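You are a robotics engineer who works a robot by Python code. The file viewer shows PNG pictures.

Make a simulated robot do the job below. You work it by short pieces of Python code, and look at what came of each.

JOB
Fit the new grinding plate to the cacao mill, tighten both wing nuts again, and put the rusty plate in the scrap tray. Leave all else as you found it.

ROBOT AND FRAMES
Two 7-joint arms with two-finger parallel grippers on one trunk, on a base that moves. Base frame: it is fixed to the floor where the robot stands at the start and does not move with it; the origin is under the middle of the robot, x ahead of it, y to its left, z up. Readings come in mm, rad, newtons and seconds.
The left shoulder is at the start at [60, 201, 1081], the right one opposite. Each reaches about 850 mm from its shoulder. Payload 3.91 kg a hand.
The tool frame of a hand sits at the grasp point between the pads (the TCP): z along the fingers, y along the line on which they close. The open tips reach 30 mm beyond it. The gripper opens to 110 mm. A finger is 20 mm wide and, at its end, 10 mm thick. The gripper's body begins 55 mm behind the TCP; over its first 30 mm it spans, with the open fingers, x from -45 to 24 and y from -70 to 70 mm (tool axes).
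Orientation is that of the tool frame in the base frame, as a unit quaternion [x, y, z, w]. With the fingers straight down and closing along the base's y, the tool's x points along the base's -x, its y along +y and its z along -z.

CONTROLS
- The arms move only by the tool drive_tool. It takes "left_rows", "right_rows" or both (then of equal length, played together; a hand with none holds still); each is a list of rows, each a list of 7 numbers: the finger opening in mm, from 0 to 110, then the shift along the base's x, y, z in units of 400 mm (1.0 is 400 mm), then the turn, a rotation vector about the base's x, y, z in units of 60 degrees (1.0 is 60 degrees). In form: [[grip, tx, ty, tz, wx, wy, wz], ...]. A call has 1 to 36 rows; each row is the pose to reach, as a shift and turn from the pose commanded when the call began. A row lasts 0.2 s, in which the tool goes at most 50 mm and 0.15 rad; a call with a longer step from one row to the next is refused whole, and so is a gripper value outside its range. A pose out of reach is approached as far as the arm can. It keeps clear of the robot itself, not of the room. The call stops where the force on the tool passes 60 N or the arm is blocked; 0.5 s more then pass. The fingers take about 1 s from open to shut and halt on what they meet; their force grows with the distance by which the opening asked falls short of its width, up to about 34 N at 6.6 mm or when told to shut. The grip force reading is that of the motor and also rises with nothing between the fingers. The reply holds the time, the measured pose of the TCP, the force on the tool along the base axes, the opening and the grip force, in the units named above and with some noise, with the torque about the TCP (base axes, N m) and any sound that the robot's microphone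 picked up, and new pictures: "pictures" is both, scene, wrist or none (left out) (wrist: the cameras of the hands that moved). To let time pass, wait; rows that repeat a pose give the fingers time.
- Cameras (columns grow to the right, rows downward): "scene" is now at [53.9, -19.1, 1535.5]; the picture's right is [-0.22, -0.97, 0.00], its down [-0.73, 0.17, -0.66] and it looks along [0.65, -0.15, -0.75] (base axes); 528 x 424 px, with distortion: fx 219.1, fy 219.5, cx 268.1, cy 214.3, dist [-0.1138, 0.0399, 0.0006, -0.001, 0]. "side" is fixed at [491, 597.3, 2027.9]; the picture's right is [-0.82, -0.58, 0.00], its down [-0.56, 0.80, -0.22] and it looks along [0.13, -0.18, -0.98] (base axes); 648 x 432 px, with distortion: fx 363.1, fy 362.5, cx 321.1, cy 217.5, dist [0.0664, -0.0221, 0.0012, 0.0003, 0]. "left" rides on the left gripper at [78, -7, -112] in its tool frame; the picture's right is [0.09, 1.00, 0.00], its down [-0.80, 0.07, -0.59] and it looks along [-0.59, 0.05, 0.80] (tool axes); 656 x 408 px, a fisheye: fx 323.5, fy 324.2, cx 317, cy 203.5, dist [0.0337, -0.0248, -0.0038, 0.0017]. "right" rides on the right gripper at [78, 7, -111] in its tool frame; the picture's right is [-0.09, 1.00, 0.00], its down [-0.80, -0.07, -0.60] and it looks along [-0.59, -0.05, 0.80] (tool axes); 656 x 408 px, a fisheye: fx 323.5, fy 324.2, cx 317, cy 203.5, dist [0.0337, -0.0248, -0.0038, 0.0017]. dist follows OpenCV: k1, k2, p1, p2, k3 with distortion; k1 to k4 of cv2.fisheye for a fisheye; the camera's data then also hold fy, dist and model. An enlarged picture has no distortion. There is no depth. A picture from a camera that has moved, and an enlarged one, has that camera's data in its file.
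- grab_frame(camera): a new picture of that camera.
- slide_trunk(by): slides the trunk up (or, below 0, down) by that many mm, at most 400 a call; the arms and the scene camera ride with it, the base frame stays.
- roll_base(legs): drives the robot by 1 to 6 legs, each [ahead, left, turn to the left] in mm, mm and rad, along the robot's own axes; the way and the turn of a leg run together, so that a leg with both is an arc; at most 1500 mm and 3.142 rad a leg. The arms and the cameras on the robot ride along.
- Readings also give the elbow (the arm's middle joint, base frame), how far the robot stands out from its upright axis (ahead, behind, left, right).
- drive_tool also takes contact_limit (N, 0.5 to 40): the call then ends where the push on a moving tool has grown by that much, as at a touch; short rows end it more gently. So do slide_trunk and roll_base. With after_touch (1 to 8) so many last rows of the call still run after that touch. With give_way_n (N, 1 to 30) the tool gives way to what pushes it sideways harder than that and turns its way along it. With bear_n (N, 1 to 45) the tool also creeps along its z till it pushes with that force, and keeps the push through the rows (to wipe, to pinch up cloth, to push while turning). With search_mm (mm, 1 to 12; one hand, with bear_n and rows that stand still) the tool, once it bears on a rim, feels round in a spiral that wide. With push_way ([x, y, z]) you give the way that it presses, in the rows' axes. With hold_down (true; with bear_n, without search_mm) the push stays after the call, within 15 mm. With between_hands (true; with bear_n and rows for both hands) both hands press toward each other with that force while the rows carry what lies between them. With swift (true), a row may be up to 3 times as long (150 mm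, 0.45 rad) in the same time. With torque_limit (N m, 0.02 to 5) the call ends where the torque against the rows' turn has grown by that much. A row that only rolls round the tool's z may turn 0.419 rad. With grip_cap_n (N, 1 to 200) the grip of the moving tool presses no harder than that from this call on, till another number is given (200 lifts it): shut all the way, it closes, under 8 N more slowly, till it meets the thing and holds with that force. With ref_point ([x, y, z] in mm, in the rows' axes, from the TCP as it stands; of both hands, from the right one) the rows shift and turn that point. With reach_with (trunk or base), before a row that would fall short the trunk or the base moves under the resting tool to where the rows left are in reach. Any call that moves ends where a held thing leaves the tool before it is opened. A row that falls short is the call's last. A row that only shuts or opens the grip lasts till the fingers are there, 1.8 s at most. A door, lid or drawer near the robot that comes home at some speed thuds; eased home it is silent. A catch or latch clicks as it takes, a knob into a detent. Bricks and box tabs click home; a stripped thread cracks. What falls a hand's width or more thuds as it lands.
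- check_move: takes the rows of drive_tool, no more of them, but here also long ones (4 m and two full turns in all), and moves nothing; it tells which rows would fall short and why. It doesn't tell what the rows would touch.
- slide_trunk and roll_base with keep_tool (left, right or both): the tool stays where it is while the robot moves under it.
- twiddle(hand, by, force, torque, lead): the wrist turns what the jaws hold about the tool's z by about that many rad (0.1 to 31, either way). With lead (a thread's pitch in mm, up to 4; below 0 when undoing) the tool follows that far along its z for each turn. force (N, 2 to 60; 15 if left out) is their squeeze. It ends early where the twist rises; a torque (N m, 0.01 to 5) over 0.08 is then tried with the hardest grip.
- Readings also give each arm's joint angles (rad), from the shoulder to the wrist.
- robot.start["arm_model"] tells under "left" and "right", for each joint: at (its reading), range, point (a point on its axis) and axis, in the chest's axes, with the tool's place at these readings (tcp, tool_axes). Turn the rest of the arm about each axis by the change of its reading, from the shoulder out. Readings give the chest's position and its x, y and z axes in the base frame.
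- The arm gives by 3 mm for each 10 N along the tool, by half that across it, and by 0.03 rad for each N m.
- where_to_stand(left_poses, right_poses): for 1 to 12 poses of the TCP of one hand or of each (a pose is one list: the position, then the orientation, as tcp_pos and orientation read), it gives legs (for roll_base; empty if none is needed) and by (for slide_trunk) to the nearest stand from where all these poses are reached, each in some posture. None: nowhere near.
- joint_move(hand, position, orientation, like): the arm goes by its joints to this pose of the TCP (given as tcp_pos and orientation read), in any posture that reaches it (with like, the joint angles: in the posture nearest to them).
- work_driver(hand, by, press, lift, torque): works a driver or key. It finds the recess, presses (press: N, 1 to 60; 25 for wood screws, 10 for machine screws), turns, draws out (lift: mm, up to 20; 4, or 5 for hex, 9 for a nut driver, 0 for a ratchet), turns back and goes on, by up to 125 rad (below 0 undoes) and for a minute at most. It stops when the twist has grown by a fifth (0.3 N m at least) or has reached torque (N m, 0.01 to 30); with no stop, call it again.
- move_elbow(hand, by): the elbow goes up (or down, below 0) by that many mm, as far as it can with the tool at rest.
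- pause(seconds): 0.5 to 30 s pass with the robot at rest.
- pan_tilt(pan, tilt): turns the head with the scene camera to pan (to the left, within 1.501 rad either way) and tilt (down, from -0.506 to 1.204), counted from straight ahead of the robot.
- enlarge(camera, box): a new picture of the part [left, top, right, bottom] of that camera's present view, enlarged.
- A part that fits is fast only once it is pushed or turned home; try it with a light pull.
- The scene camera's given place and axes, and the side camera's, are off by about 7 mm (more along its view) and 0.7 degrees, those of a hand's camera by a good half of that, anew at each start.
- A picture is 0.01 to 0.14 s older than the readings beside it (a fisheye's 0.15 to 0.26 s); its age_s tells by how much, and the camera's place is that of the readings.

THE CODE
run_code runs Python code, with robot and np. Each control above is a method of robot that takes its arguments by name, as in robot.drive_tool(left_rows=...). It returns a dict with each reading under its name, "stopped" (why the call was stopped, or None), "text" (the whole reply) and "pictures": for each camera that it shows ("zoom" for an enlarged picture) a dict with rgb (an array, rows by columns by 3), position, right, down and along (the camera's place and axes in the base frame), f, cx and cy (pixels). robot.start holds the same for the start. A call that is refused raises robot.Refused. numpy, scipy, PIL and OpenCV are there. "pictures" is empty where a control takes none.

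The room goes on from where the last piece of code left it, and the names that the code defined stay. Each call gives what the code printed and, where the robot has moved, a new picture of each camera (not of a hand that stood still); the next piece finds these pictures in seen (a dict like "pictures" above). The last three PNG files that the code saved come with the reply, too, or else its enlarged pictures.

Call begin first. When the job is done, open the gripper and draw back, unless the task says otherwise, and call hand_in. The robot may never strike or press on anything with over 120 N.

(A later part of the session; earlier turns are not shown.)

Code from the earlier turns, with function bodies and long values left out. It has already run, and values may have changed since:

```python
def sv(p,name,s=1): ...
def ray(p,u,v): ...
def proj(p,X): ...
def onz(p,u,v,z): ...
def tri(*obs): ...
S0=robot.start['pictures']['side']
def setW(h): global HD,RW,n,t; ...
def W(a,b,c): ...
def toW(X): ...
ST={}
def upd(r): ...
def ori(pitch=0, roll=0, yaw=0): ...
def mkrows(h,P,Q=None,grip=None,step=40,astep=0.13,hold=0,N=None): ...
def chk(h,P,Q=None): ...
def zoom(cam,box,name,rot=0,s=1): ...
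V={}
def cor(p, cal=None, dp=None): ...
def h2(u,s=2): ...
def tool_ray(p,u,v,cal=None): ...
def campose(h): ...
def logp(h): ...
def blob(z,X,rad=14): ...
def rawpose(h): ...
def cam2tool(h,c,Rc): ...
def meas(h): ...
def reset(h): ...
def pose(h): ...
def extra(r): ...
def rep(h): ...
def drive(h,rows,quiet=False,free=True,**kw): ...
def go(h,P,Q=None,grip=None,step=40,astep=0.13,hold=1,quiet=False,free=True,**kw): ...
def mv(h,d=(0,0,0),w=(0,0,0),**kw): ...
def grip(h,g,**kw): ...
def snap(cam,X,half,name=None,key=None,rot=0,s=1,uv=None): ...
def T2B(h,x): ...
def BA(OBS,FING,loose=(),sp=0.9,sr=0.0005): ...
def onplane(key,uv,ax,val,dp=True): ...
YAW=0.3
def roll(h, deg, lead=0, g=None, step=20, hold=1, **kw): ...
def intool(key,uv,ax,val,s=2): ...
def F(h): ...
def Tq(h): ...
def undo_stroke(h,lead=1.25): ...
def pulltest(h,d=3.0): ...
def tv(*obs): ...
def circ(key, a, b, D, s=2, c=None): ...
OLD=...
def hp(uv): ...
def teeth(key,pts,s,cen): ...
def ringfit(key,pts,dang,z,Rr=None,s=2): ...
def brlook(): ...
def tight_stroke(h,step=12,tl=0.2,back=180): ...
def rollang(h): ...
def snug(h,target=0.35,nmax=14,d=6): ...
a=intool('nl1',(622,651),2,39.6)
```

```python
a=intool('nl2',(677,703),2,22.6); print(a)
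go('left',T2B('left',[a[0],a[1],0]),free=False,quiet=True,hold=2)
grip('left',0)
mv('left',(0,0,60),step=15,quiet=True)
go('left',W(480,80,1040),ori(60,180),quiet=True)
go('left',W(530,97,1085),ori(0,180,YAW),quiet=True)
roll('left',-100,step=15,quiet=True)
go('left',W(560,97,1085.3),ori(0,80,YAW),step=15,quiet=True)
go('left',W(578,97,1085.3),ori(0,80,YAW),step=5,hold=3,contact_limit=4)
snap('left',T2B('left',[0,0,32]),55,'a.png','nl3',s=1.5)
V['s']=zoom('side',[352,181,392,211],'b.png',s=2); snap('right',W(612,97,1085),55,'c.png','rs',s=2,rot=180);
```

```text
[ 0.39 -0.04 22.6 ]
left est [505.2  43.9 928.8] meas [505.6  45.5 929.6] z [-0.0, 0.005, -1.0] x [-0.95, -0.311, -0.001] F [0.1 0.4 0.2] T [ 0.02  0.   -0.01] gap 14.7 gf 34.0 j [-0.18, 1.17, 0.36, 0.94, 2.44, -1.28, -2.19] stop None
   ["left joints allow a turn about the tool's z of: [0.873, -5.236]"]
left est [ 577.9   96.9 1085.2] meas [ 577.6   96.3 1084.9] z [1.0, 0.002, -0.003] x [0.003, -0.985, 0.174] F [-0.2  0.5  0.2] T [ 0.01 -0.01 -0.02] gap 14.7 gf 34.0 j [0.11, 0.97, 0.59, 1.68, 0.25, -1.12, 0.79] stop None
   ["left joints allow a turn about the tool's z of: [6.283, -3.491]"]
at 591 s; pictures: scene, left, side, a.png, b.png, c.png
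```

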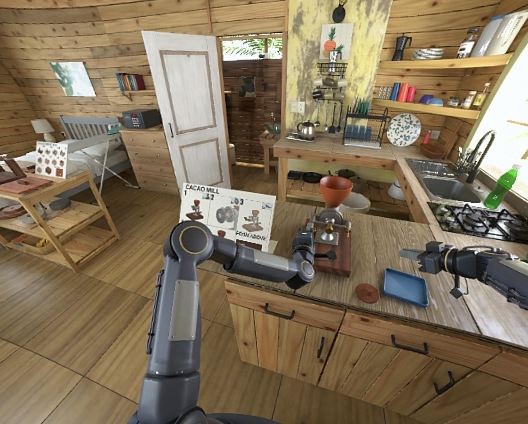

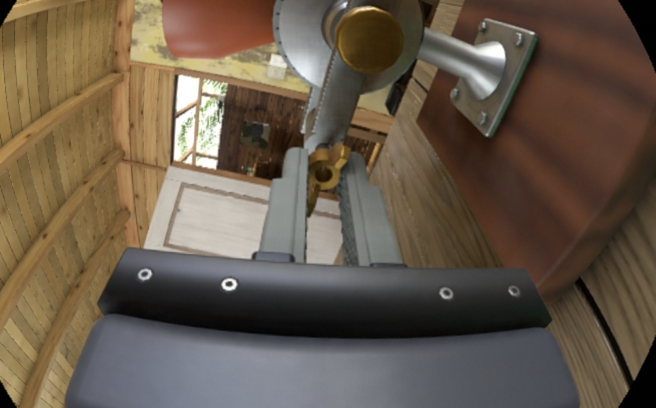

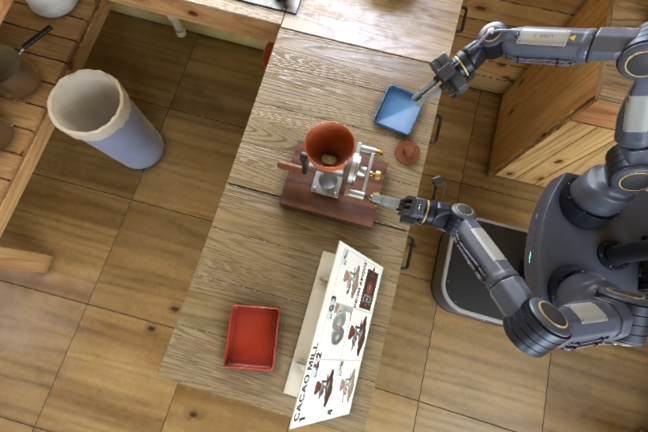

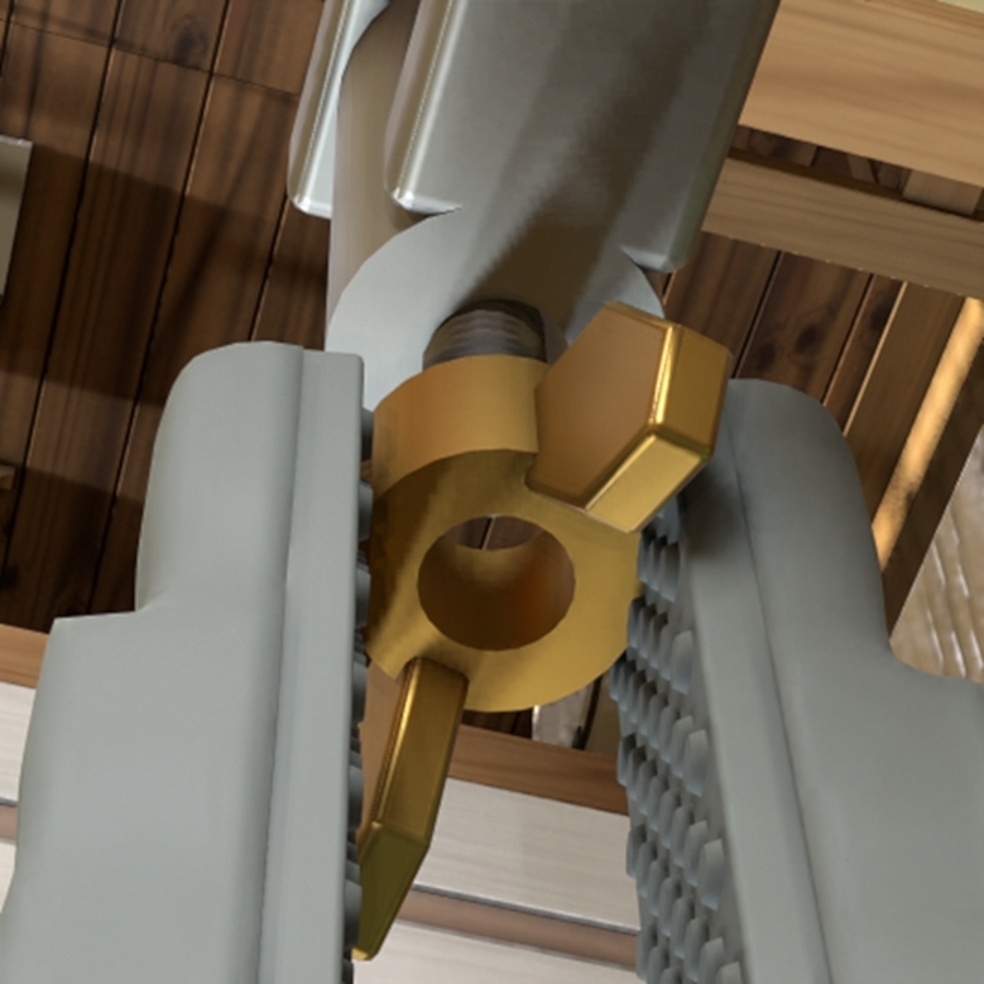

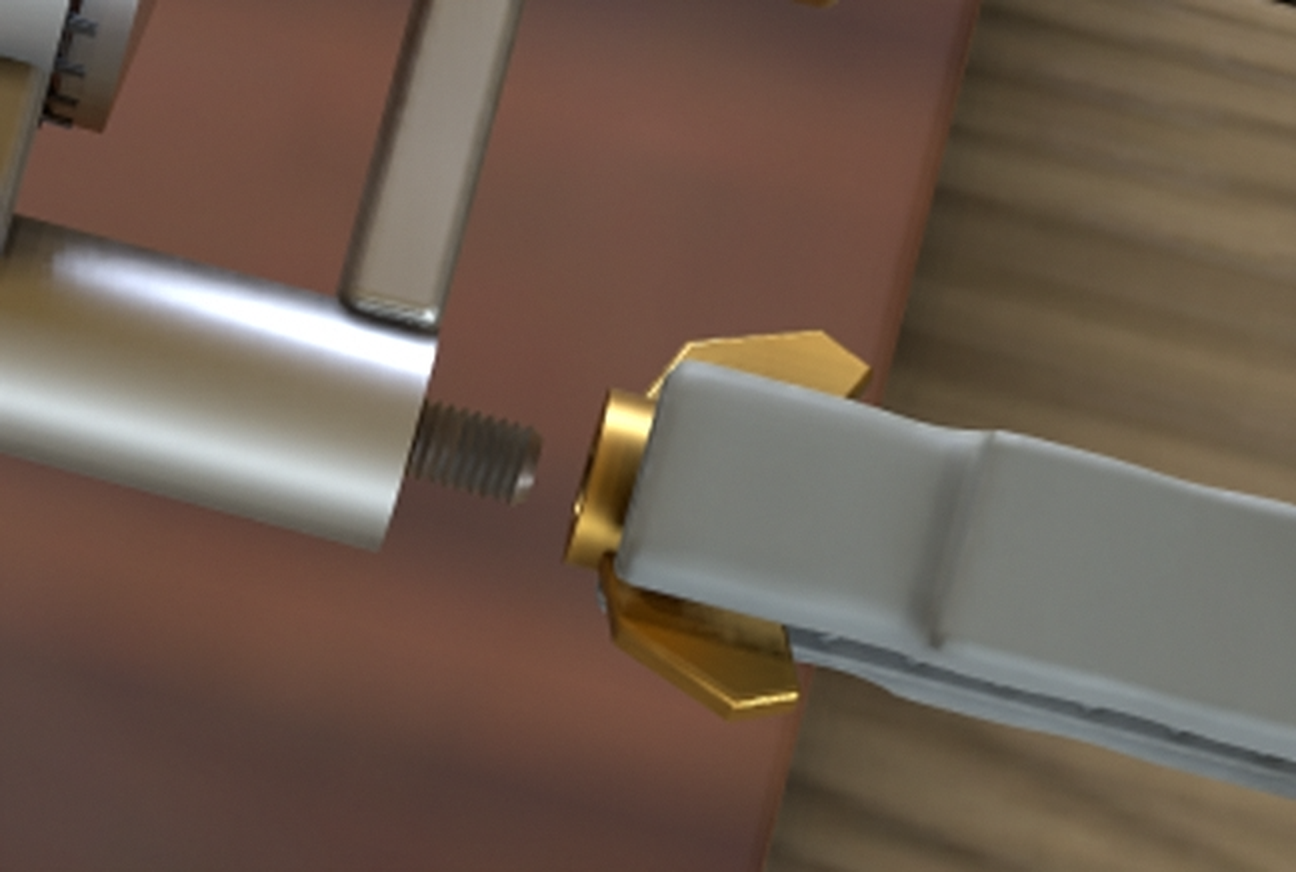

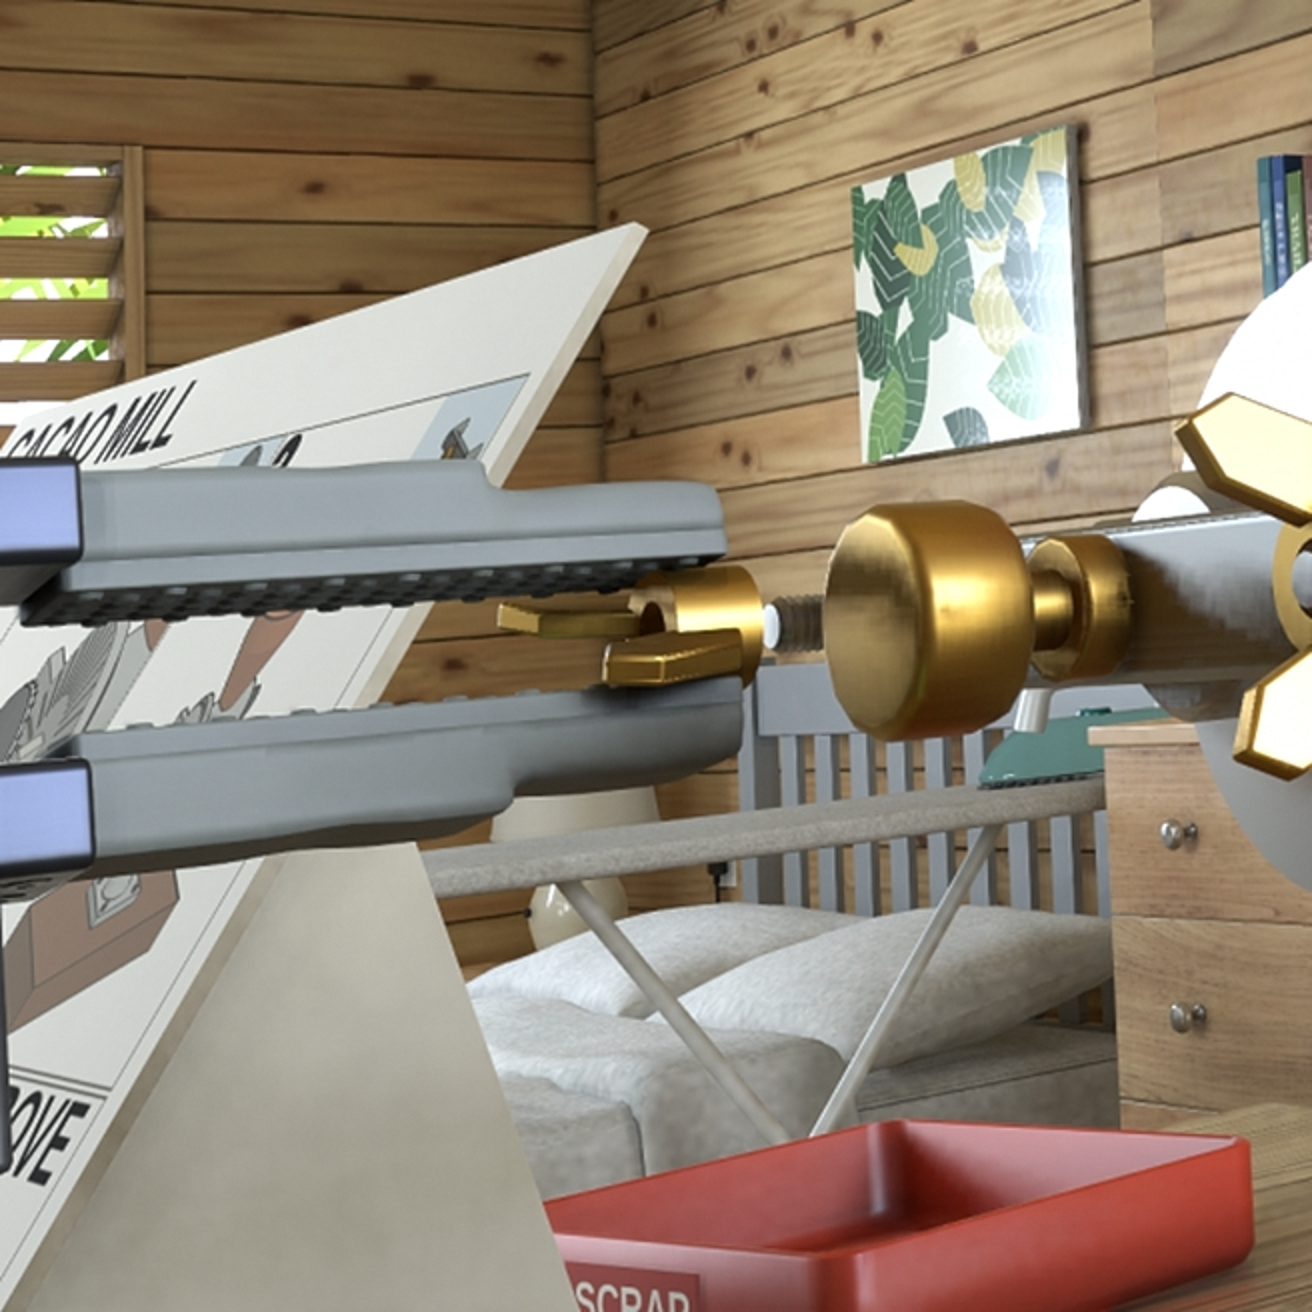

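```python
mv('left',(2,0.25,-0.3),free=False,quiet=True,hold=2)
r=mv('left',(15,0,0),step=0.7,free=False,contact_limit=4,hold=0)
V['s']=zoom('side',[352,181,392,211],'b.png',s=1.5); snap('left',T2B('left',[0,0,32]),55,'a.png','t',s=1);
```

```text
left est [ 589.6   96.6 1084.3] meas [ 589.6   96.6 1084.3] z [1.0, 0.002, -0.003] x [0.003, -0.985, 0.174] F [ 0.9 -0.2 -1.1] T [0.02 0.02 0.03] gap 14.7 gf 33.9 j [0.11, 0.99, 0.59, 1.63, 0.24, -1.09, 0.79] stop stopped in row 14 (left hand): the force on the tool changed by as much as was asked; the commanded pose now lies on the row's line, as far along as the tool got
   ["left joints allow a turn about the tool's z of: [6.283, -3.491]", "stopped in row 14 (left hand): the force on the tool changed by as much as was asked; the commanded pose now lies on the row's line, as far along as the tool got"]
at 595 s; pictures: scene, left, side, b.png, a.png
```

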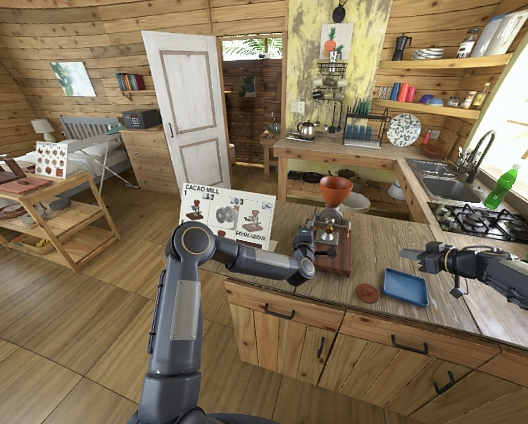

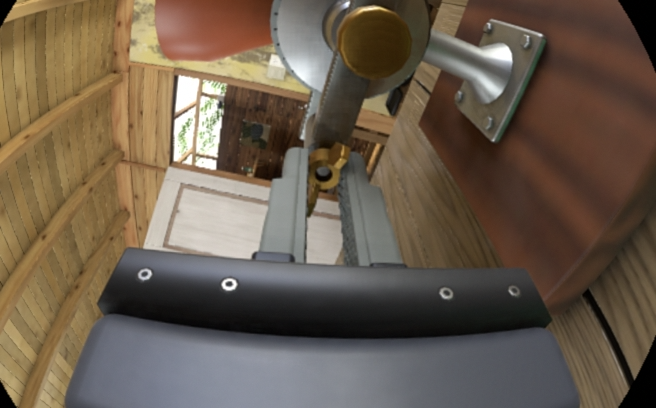

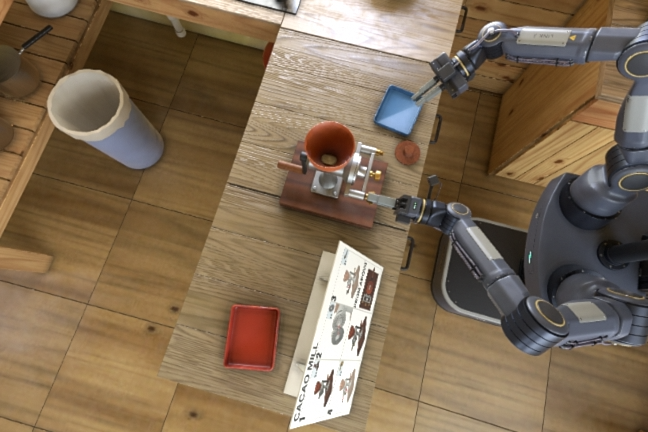

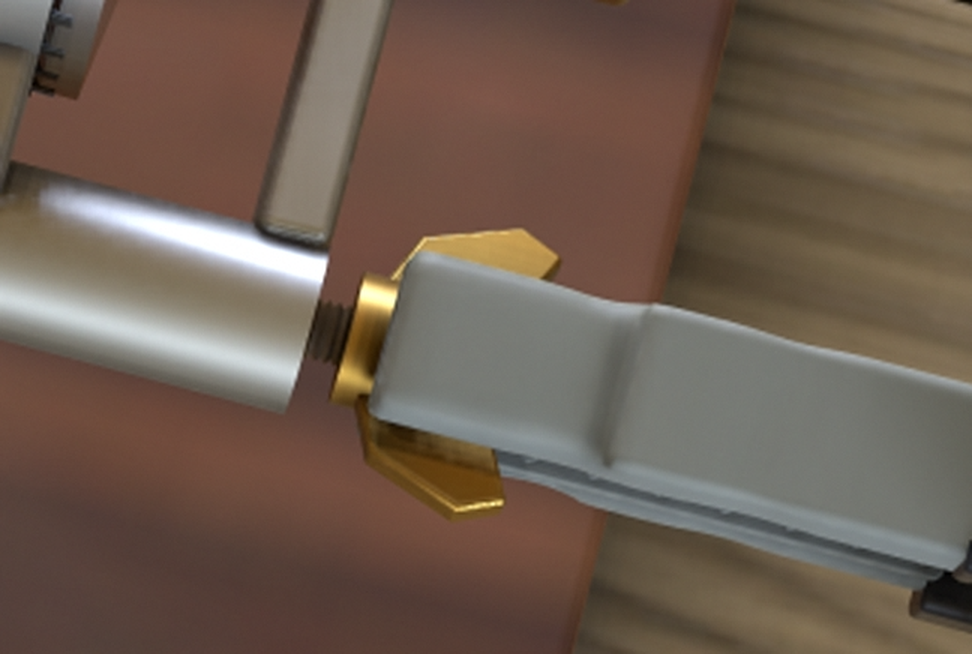

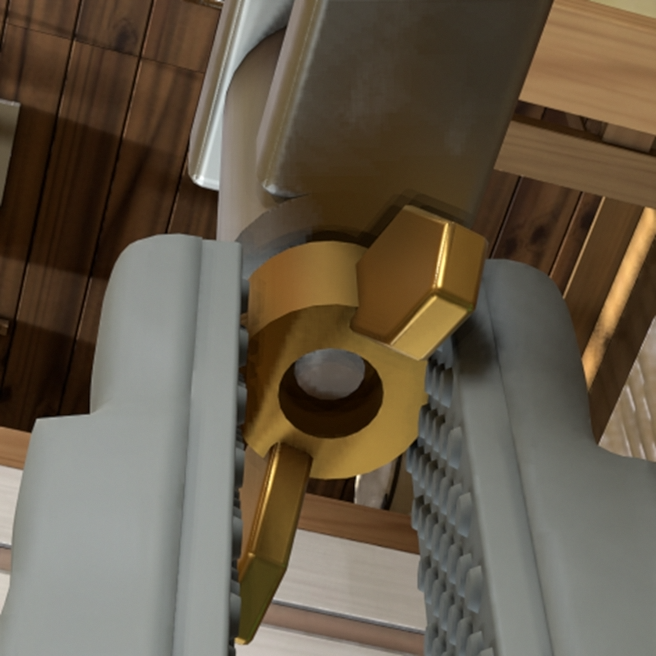

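```python
mv('left',(1.2,0,0),free=False,hold=3)
r=roll('left',180,lead=1.25,step=12,free=False,hold=3,torque_limit=0.2)
mv('left',(-1.0,0,0),free=False,hold=3)
h_=pulltest('left',3); print(h_); NT=1
if h_[0] and not r['stopped']:
    for i in range(5):
        r=tight_stroke('left'); NT+=1
        if r['stopped']: break
V['s']=zoom('side',[352,181,392,211],'b.png',s=1.5); snap('left',T2B('left',[0,0,28]),55,'a.png','t',s=1);
```

```text
left est [ 590.8   96.6 1084.3] meas [ 589.5   96.6 1084.3] z [1.0, 0.003, -0.004] x [0.004, -0.985, 0.174] F [-3.   1.4 -2.2] T [0.   0.   0.01] gap 14.7 gf 34.5 j [0.11, 0.99, 0.59, 1.63, 0.24, -1.09, 0.79] stop None
   ["left joints allow a turn about the tool's z of: [6.283, -3.491]"]
left est [ 591.4   96.6 1084.3] meas [ 590.    98.5 1085.5] z [1.0, -0.001, -0.005] x [0.001, 0.984, -0.179] F [-5.1  2.6 -0.8] T [-0.   -0.03 -0.03] gap 14.7 gf 34.0 j [-0.63, 0.96, -0.5, 1.63, 0.39, -0.86, -1.58] stop None
   ["left joints allow a turn about the tool's z of: [3.491, -6.283]"]
left est [ 590.4   96.6 1084.3] meas [ 590.    98.5 1085.5] z [1.0, -0.001, -0.005] x [0.0, 0.984, -0.179] F [-1.   2.2 -1.5] T [-0.   -0.01 -0.01] gap 14.7 gf 33.9 j [-0.63, 0.96, -0.5, 1.63, 0.39, -0.86, -1.58] stop None
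   ["left joints allow a turn about the tool's z of: [3.491, -6.283]"]
(True, np.float64(-1.0205423459808523), np.float64(5.466125273667111))
gap 15.0 15.0 F grip [ 0.  -1.1  0.3] F end [0.5 0.3 0.1] T [ 0.03 -0.    0.01] est [ 591.    96.6 1084.3] None
gap 14.7 14.7 F grip [ 0.3 -0.6 -1.3] F end [-2.8 -0.9  1.4] T [-0.08  0.06  0.  ] est [ 591.6   96.6 1084.3] None
gap 14.7 14.7 F grip [-0.3  0.5  0.2] F end [-1.9 -2.6 -0.2] T [ 0.   -0.09 -0.01] est [ 592.3   96.6 1084.3] None
gap 14.5 14.5 F grip [0.9 0.5 3.1] F end [ 0.7 -1.9 -0.7] T [0.03 0.04 0.  ] est [ 592.9   96.6 1084.3] None
gap 14.5 14.5 F grip [ 1.1 -0.8  0.3] F end [-3.2 -0.7 -0.6] T [-0.02  0.1   0.11] est [ 593.5   96.6 1084.3] None
at 649 s; pictures: scene, left, side, b.png, a.png
```

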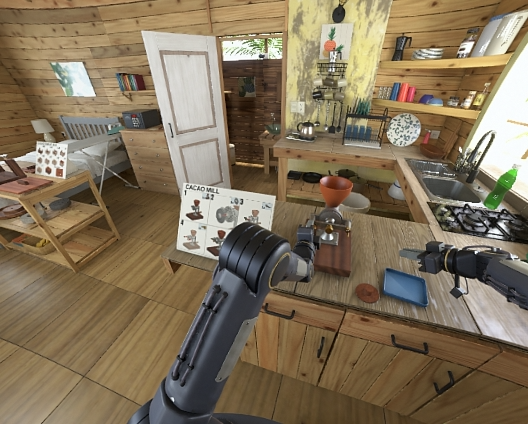

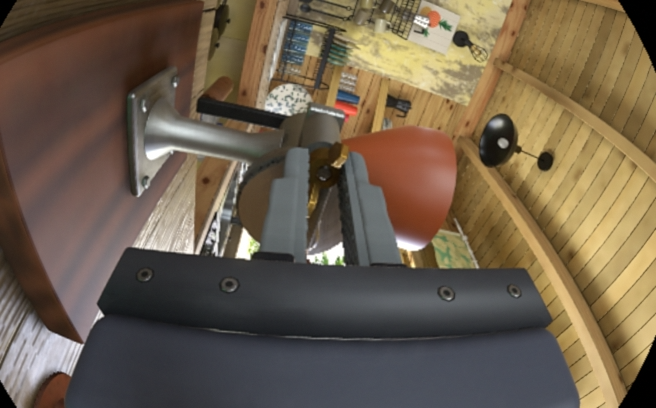

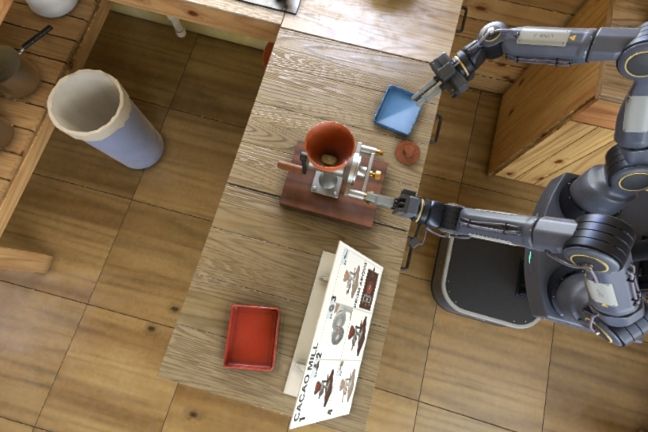

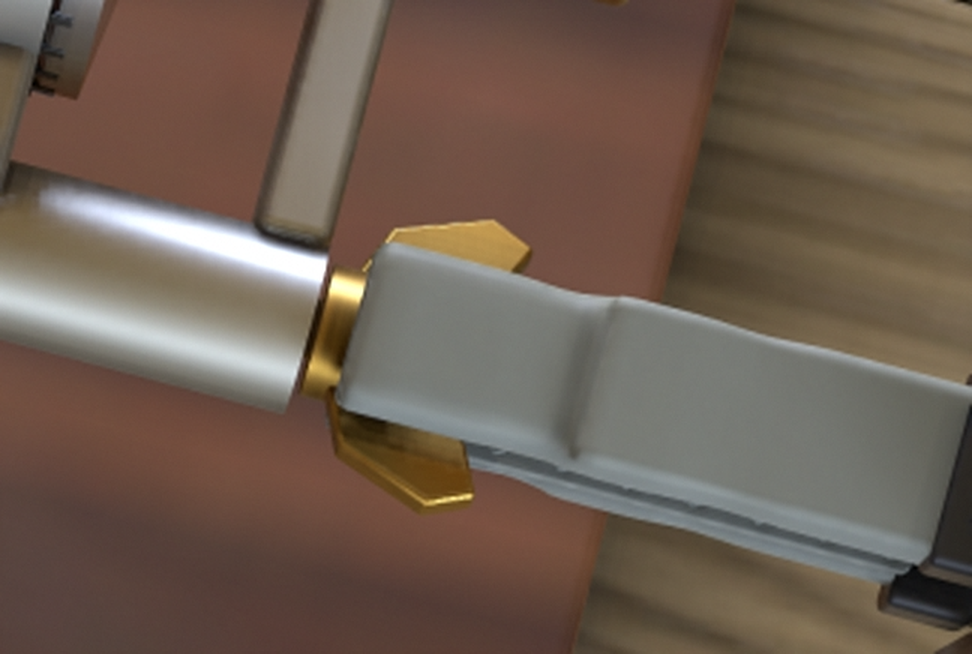

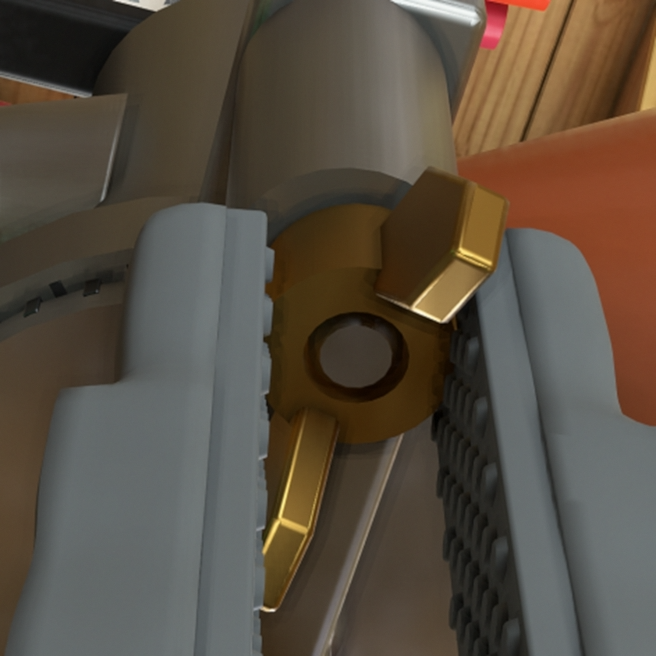

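```python
mv('left',(0.5,0,0),free=False,quiet=True)
for i in range(3):
    r=tight_stroke('left',step=5,tl=0.15); NT+=1
    if r['stopped']: break
print(NT,rollang('left'))
V['s']=zoom('side',[352,181,392,211],'b.png',s=1.5); snap('left',T2B('left',[0,0,28]),55,'a.png','t',s=1);
```

```text
gap 14.7 14.7 F grip [-0.2  2.1  0.5] F end [-0.9 -2.4  1. ] T [-0.03  0.06  0.  ] est [ 594.6   96.6 1084.3] None
gap 15.0 15.0 F grip [-0.5 -0.9 -0.7] F end [-3.4 -0.7  0.2] T [-0.12 -0.01  0.04] est [ 595.3   96.6 1084.3] None
   ["left joints allow a turn about the tool's z of: [6.283, -4.014]", 'stopped in row 5 (left hand): the torque grew by the amount asked; the commanded pose is now the measured one']
gap 14.8 14.8 F grip [ 0.8 -1.  -0.2] F end [ 0.  -0.8 -0.4] T [0.11 0.06 0.01] est [ 594.8   98.2 1084.9] stopped in row 5 (left hand): the torque grew by the amount asked; the commanded pose is now the measured one
9 102.33018091112264
at 685 s; pictures: scene, left, side, b.png, a.png
```

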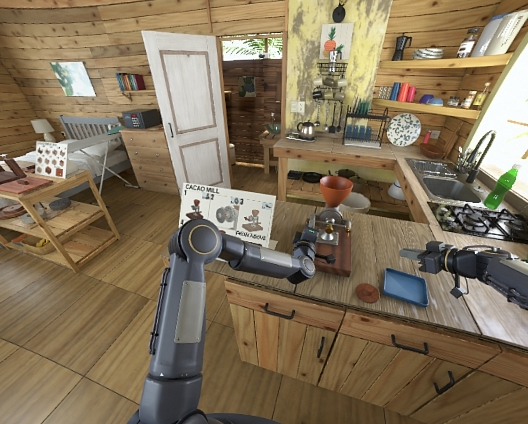

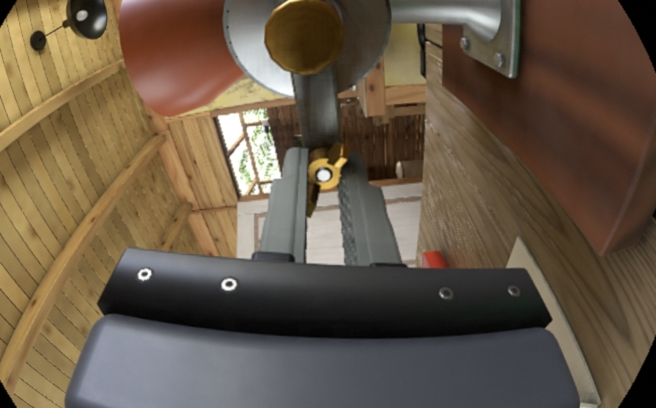

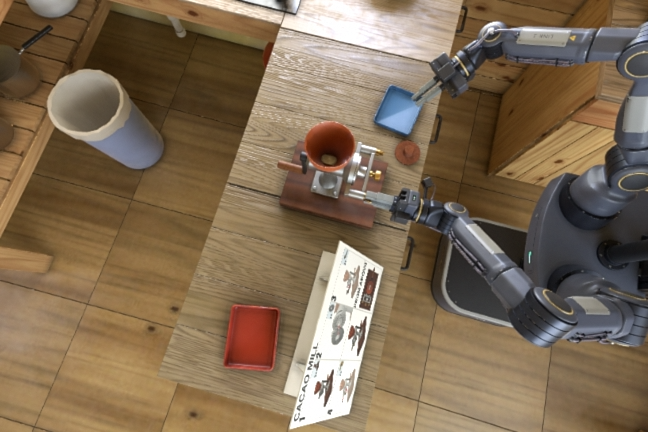

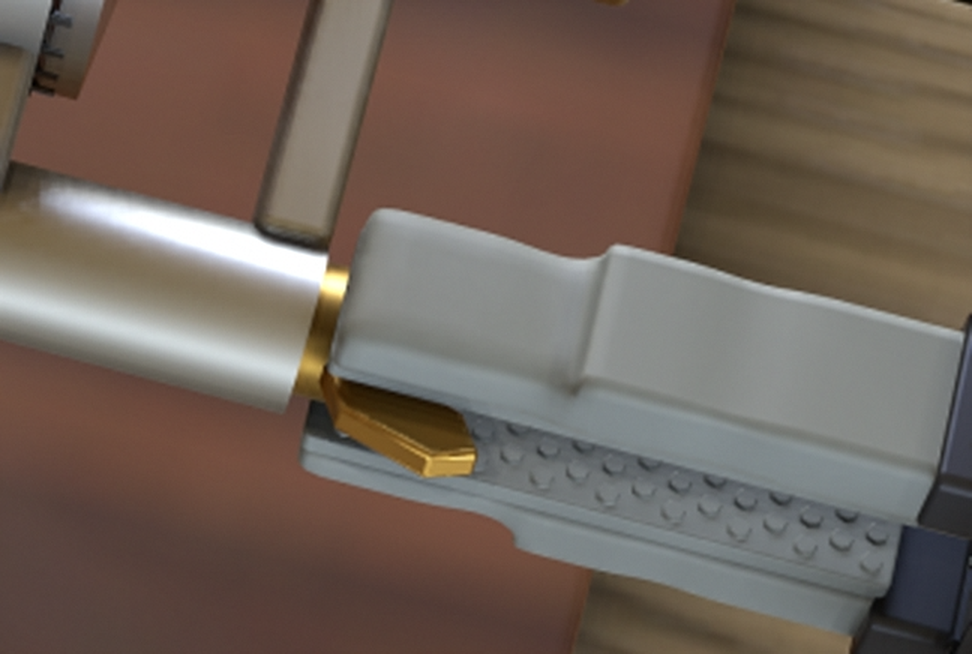

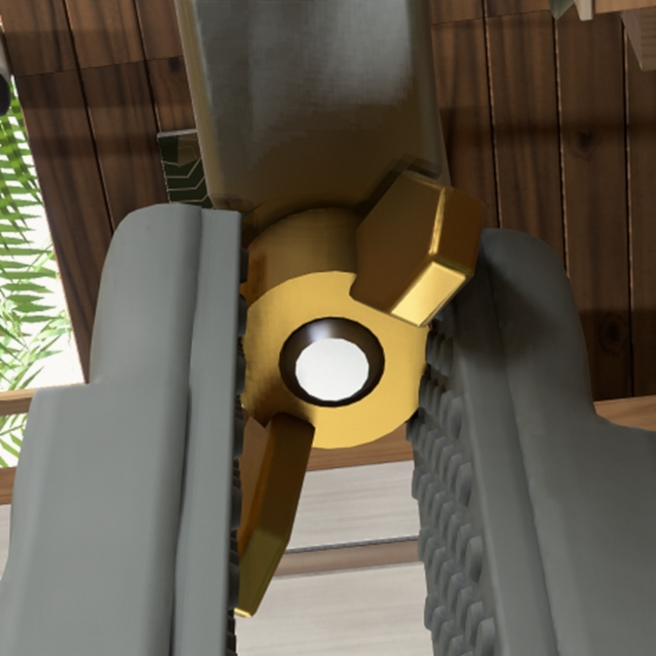

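```python
snug('left',0.30,7)
snap('left',T2B('left',[0,0,28]),55,'a.png','t',s=1.5);
```

```text
107.7 -0.17 gap 14.8 [-1.8 -0.2 -1.6]
113.8 -0.21 gap 14.9 [ 0.2 -0.8  0.1]
119.6 -0.26 gap 14.9 [2.1 1.7 0.7]
125.4 -0.26 gap 14.9 [2.6 1.4 0. ]
131.2 -0.28 gap 14.9 [-1.1  2.9  0.1]
137.6 -0.34 gap 15.0 [-1.9  0.1  2.8]
at 690 s; pictures: scene, left, side, a.png
```

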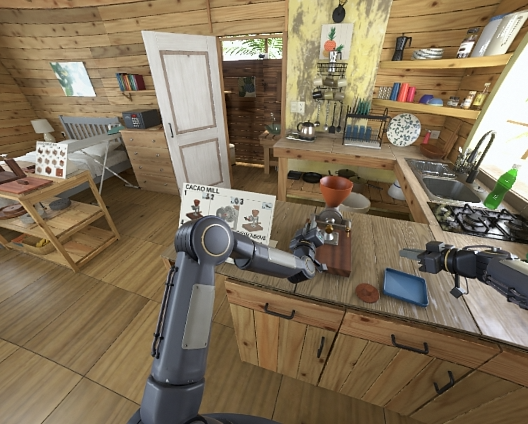

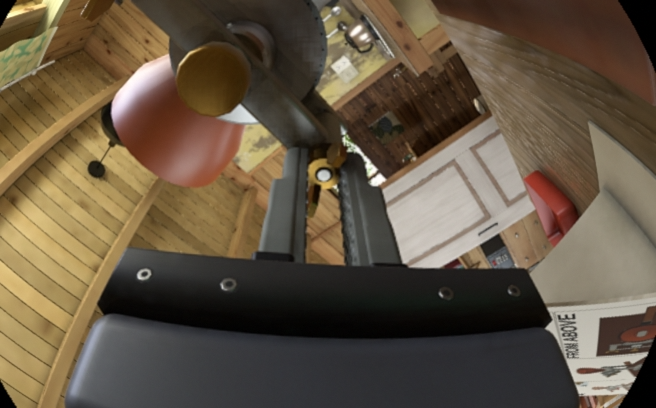

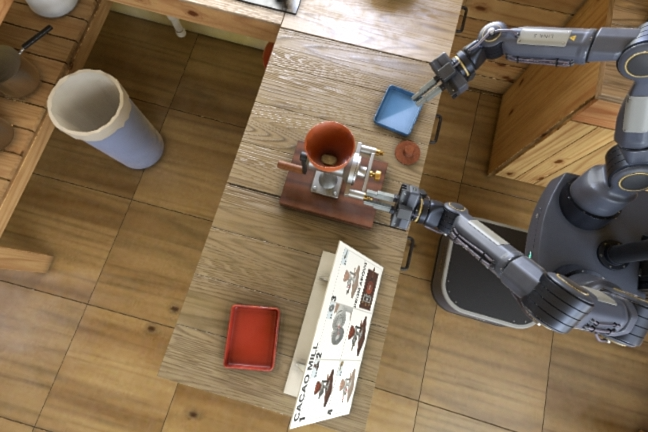

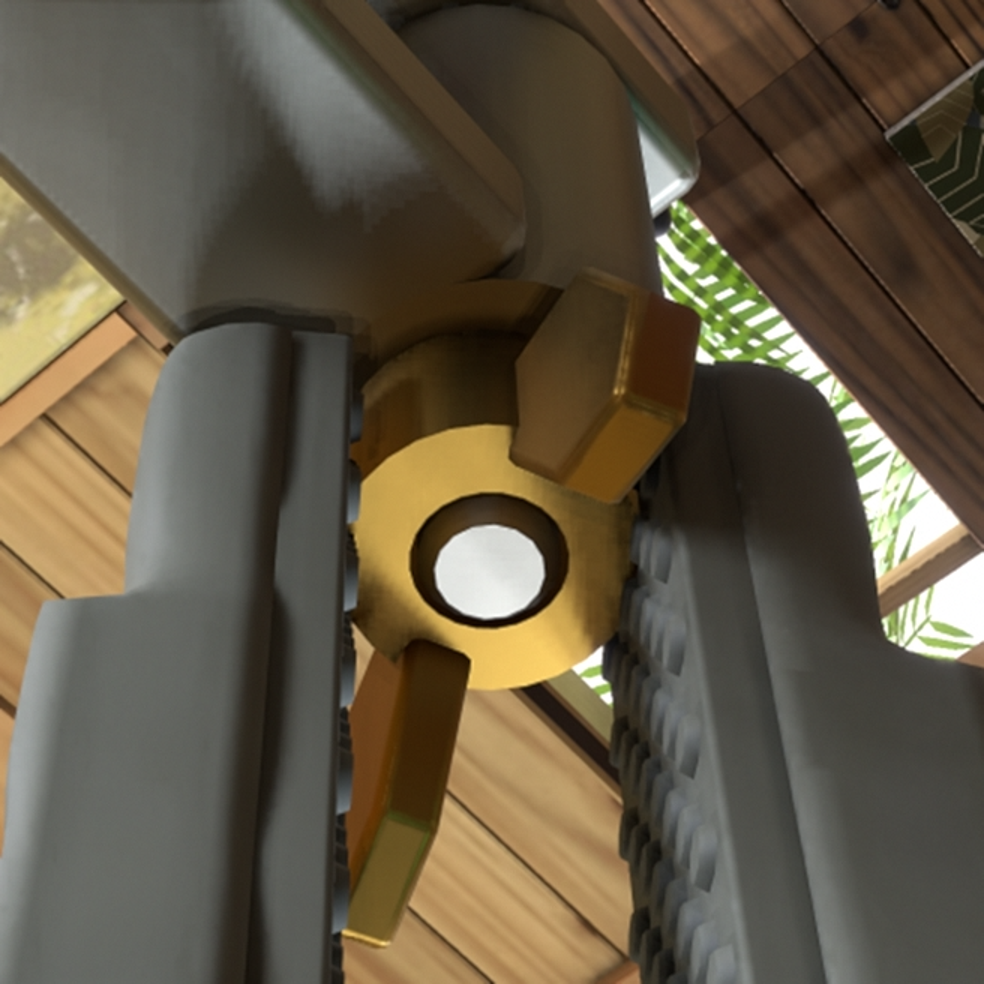

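```python
grip('left',40,quiet=True)
mv('left',(-70,0,0),step=15,quiet=True)
go('left',W(480,60,1090),ori(0,180),quiet=True)
go('left',W(330,120,1020),ori(30,180),quiet=True)
zoom('side',[335,135,425,210],'a.png',s=1.5)
snap('right',W(635,10,1085),65,'b.png','fin',s=1.5,rot=180)
r=upd(robot.pan_tilt(pan=0.8,tilt=0.6)); PS=r['pictures']['scene']; sv(PS,'c.png',2.5)
```

```text
at 697 s; pictures: scene, left, side, a.png, b.png, c.png
```

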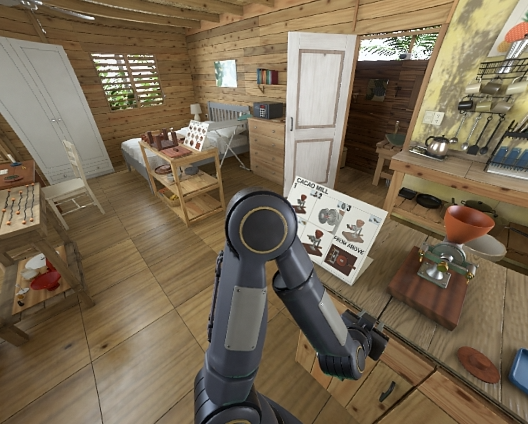

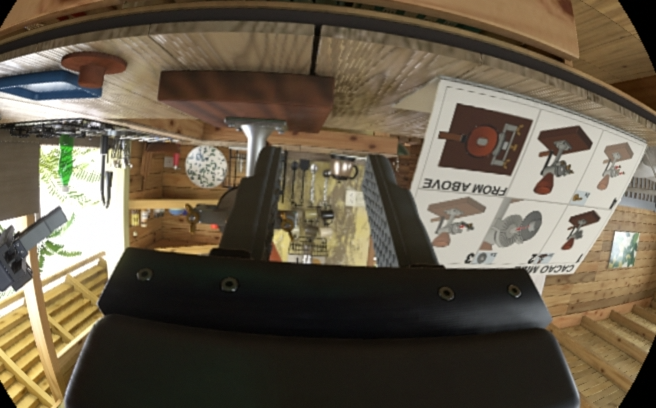

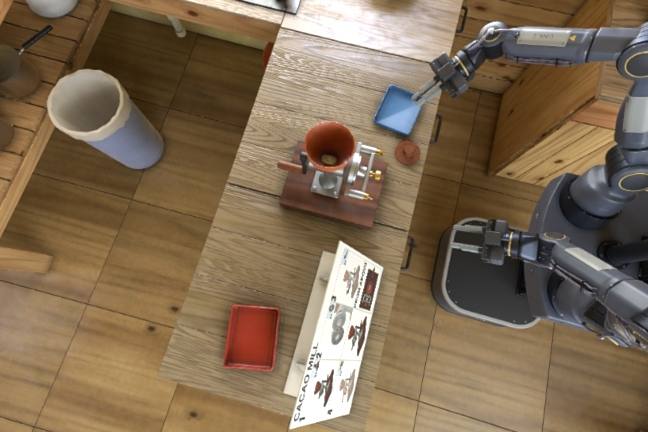

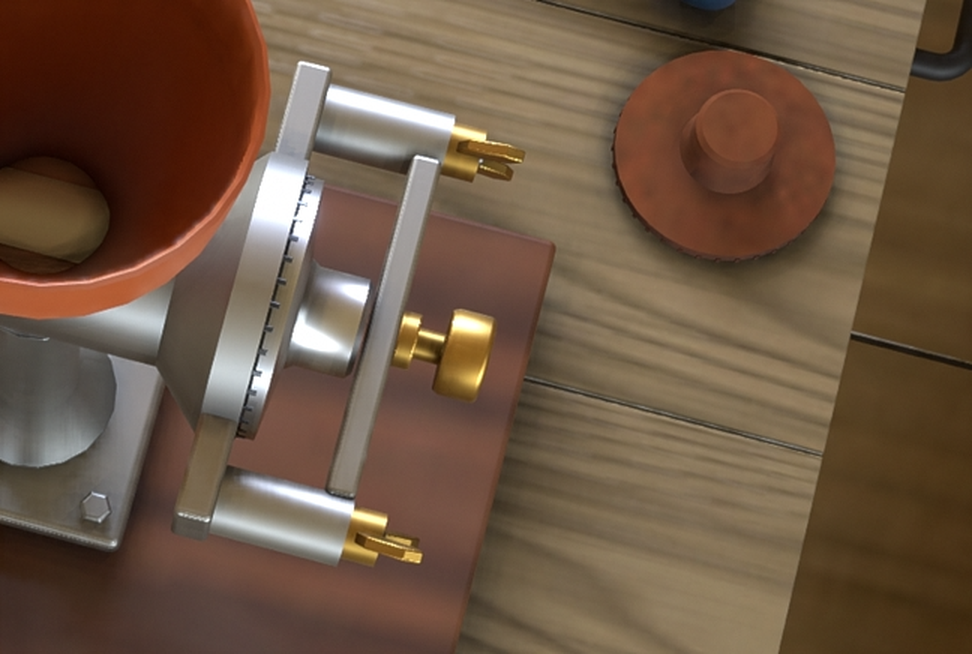

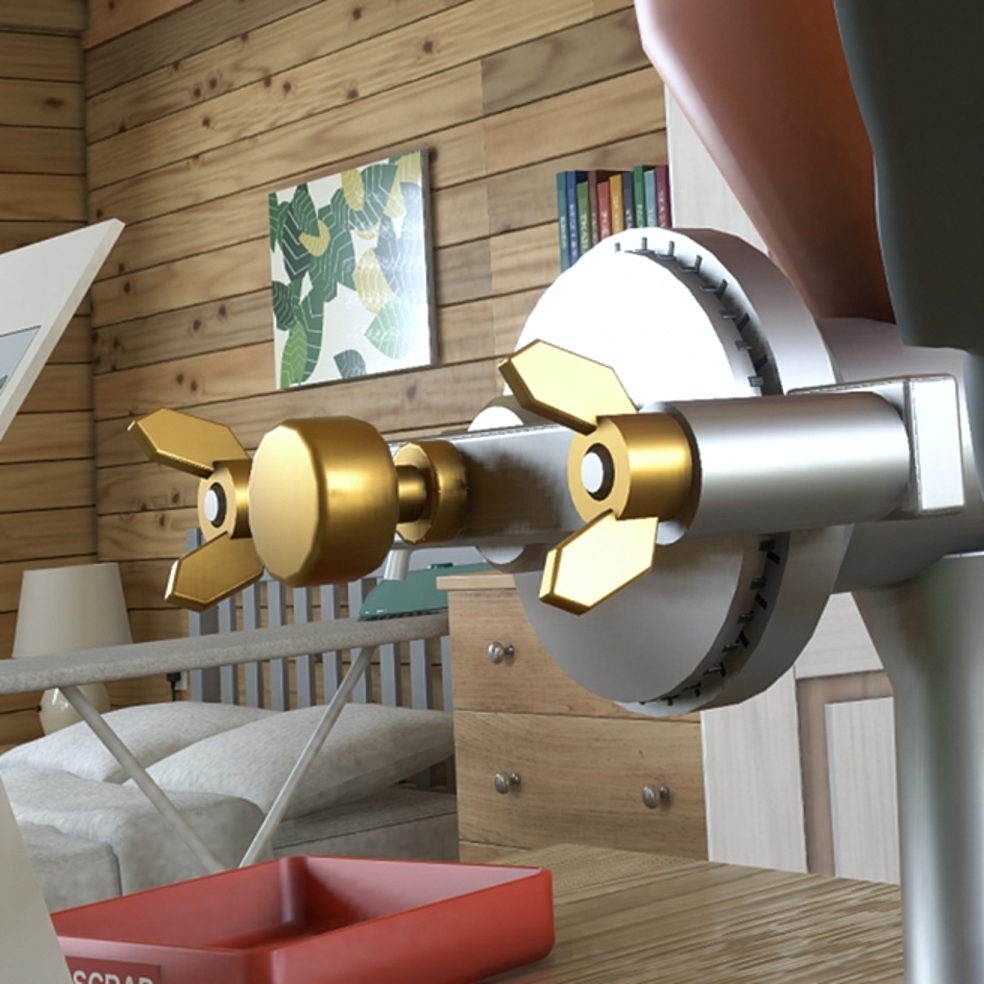

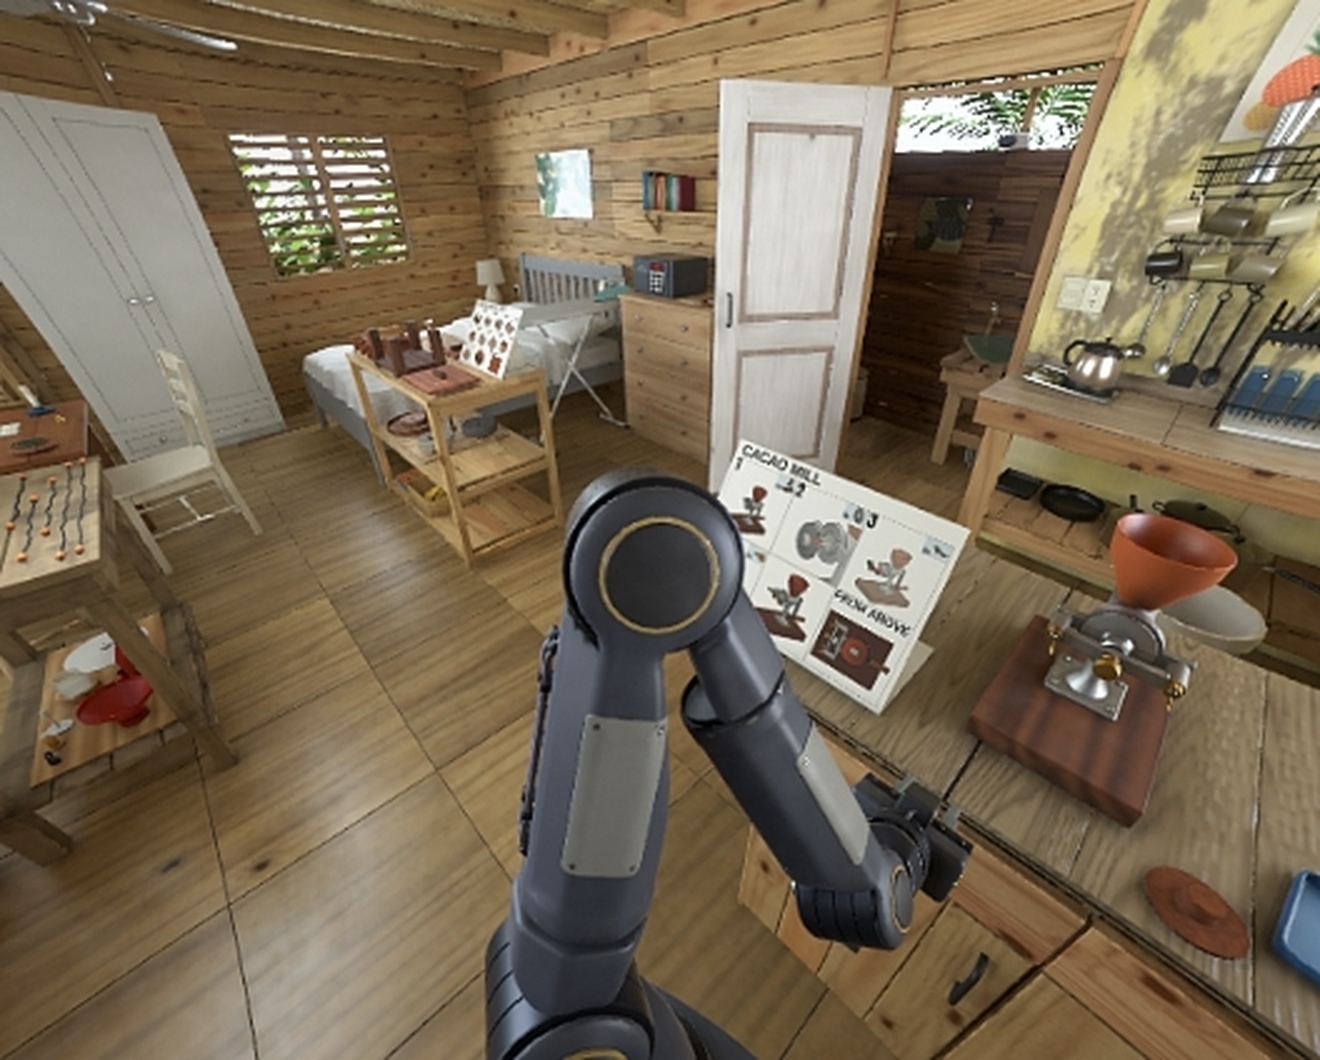

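```python
for nm,uv in [('cart',(470,565)),('cart2',(560,525)),('table',(232,762)),('table2',(60,860)),('door',(712,497)),('chair',(260,533))]:
    print(nm,toW(onz(PS,*h2(uv,2.5),0)))
print('card TR',toW(tri((PS,*h2((970,530),2.5)),(S0,341,241))[0]),'TL',toW(tri((PS,*h2((742,440),2.5)),(S0,290,429))[0]))
for uv in [(232,305),(279,308),(273,371),(224,367)]: print('tray',toW(onz(S0,*uv,925)))
for uv in [(52,262),(0,255),(90,70)]: print('back',toW(onz(S0,*uv,0)))
go('right',W(500,-170,1040),ori(90,180),grip=52,quiet=True)
go('right',OLD[0]+[0,0,25],OLD[1],step=20,hold=2)
snap('right',T2B('right',[0,0,35]),100,'a.png','O2',s=1.5);
```

```text
cart [ 665.06 2224.39    0.  ]
cart2 [1173.35 2210.84    0.  ]
table [-432.33 1796.39    0.  ]
table2 [-837.23 1774.42    0.  ]
door [1953.43 1852.37    0.  ]
chair [ -47.77 3298.96    0.  ]
card TR [ 655.27  247.22 1151.34] TL [ 660.77  668.4  1145.23]
tray [912.41 479.52 925.  ]
tray [777.2  451.81 925.  ]
tray [743.23 618.98 925.  ]
tray [879.09 644.5  925.  ]
back [2126.08  581.69    0.  ]
back [2403.18  616.55    0.  ]
back [2393.68 -561.08    0.  ]
right est [ 520.4 -144.7  963.8] meas [ 519.6 -142.9  964.3] z [-0.001, -0.002, -1.0] x [-1.0, 0.0, 0.001] F [-0.  -0.1 -0.4] T [-0.02 -0.02  0.02] gap 52.2 gf 0.0 j [-0.57, 1.27, -1.28, 1.02, -2.31, -1.36, 2.81] stop None
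   ["right joints allow a turn about the tool's z of: [0.175, -5.934]"]
at 701 s; pictures: scene, right, side, a.png
```

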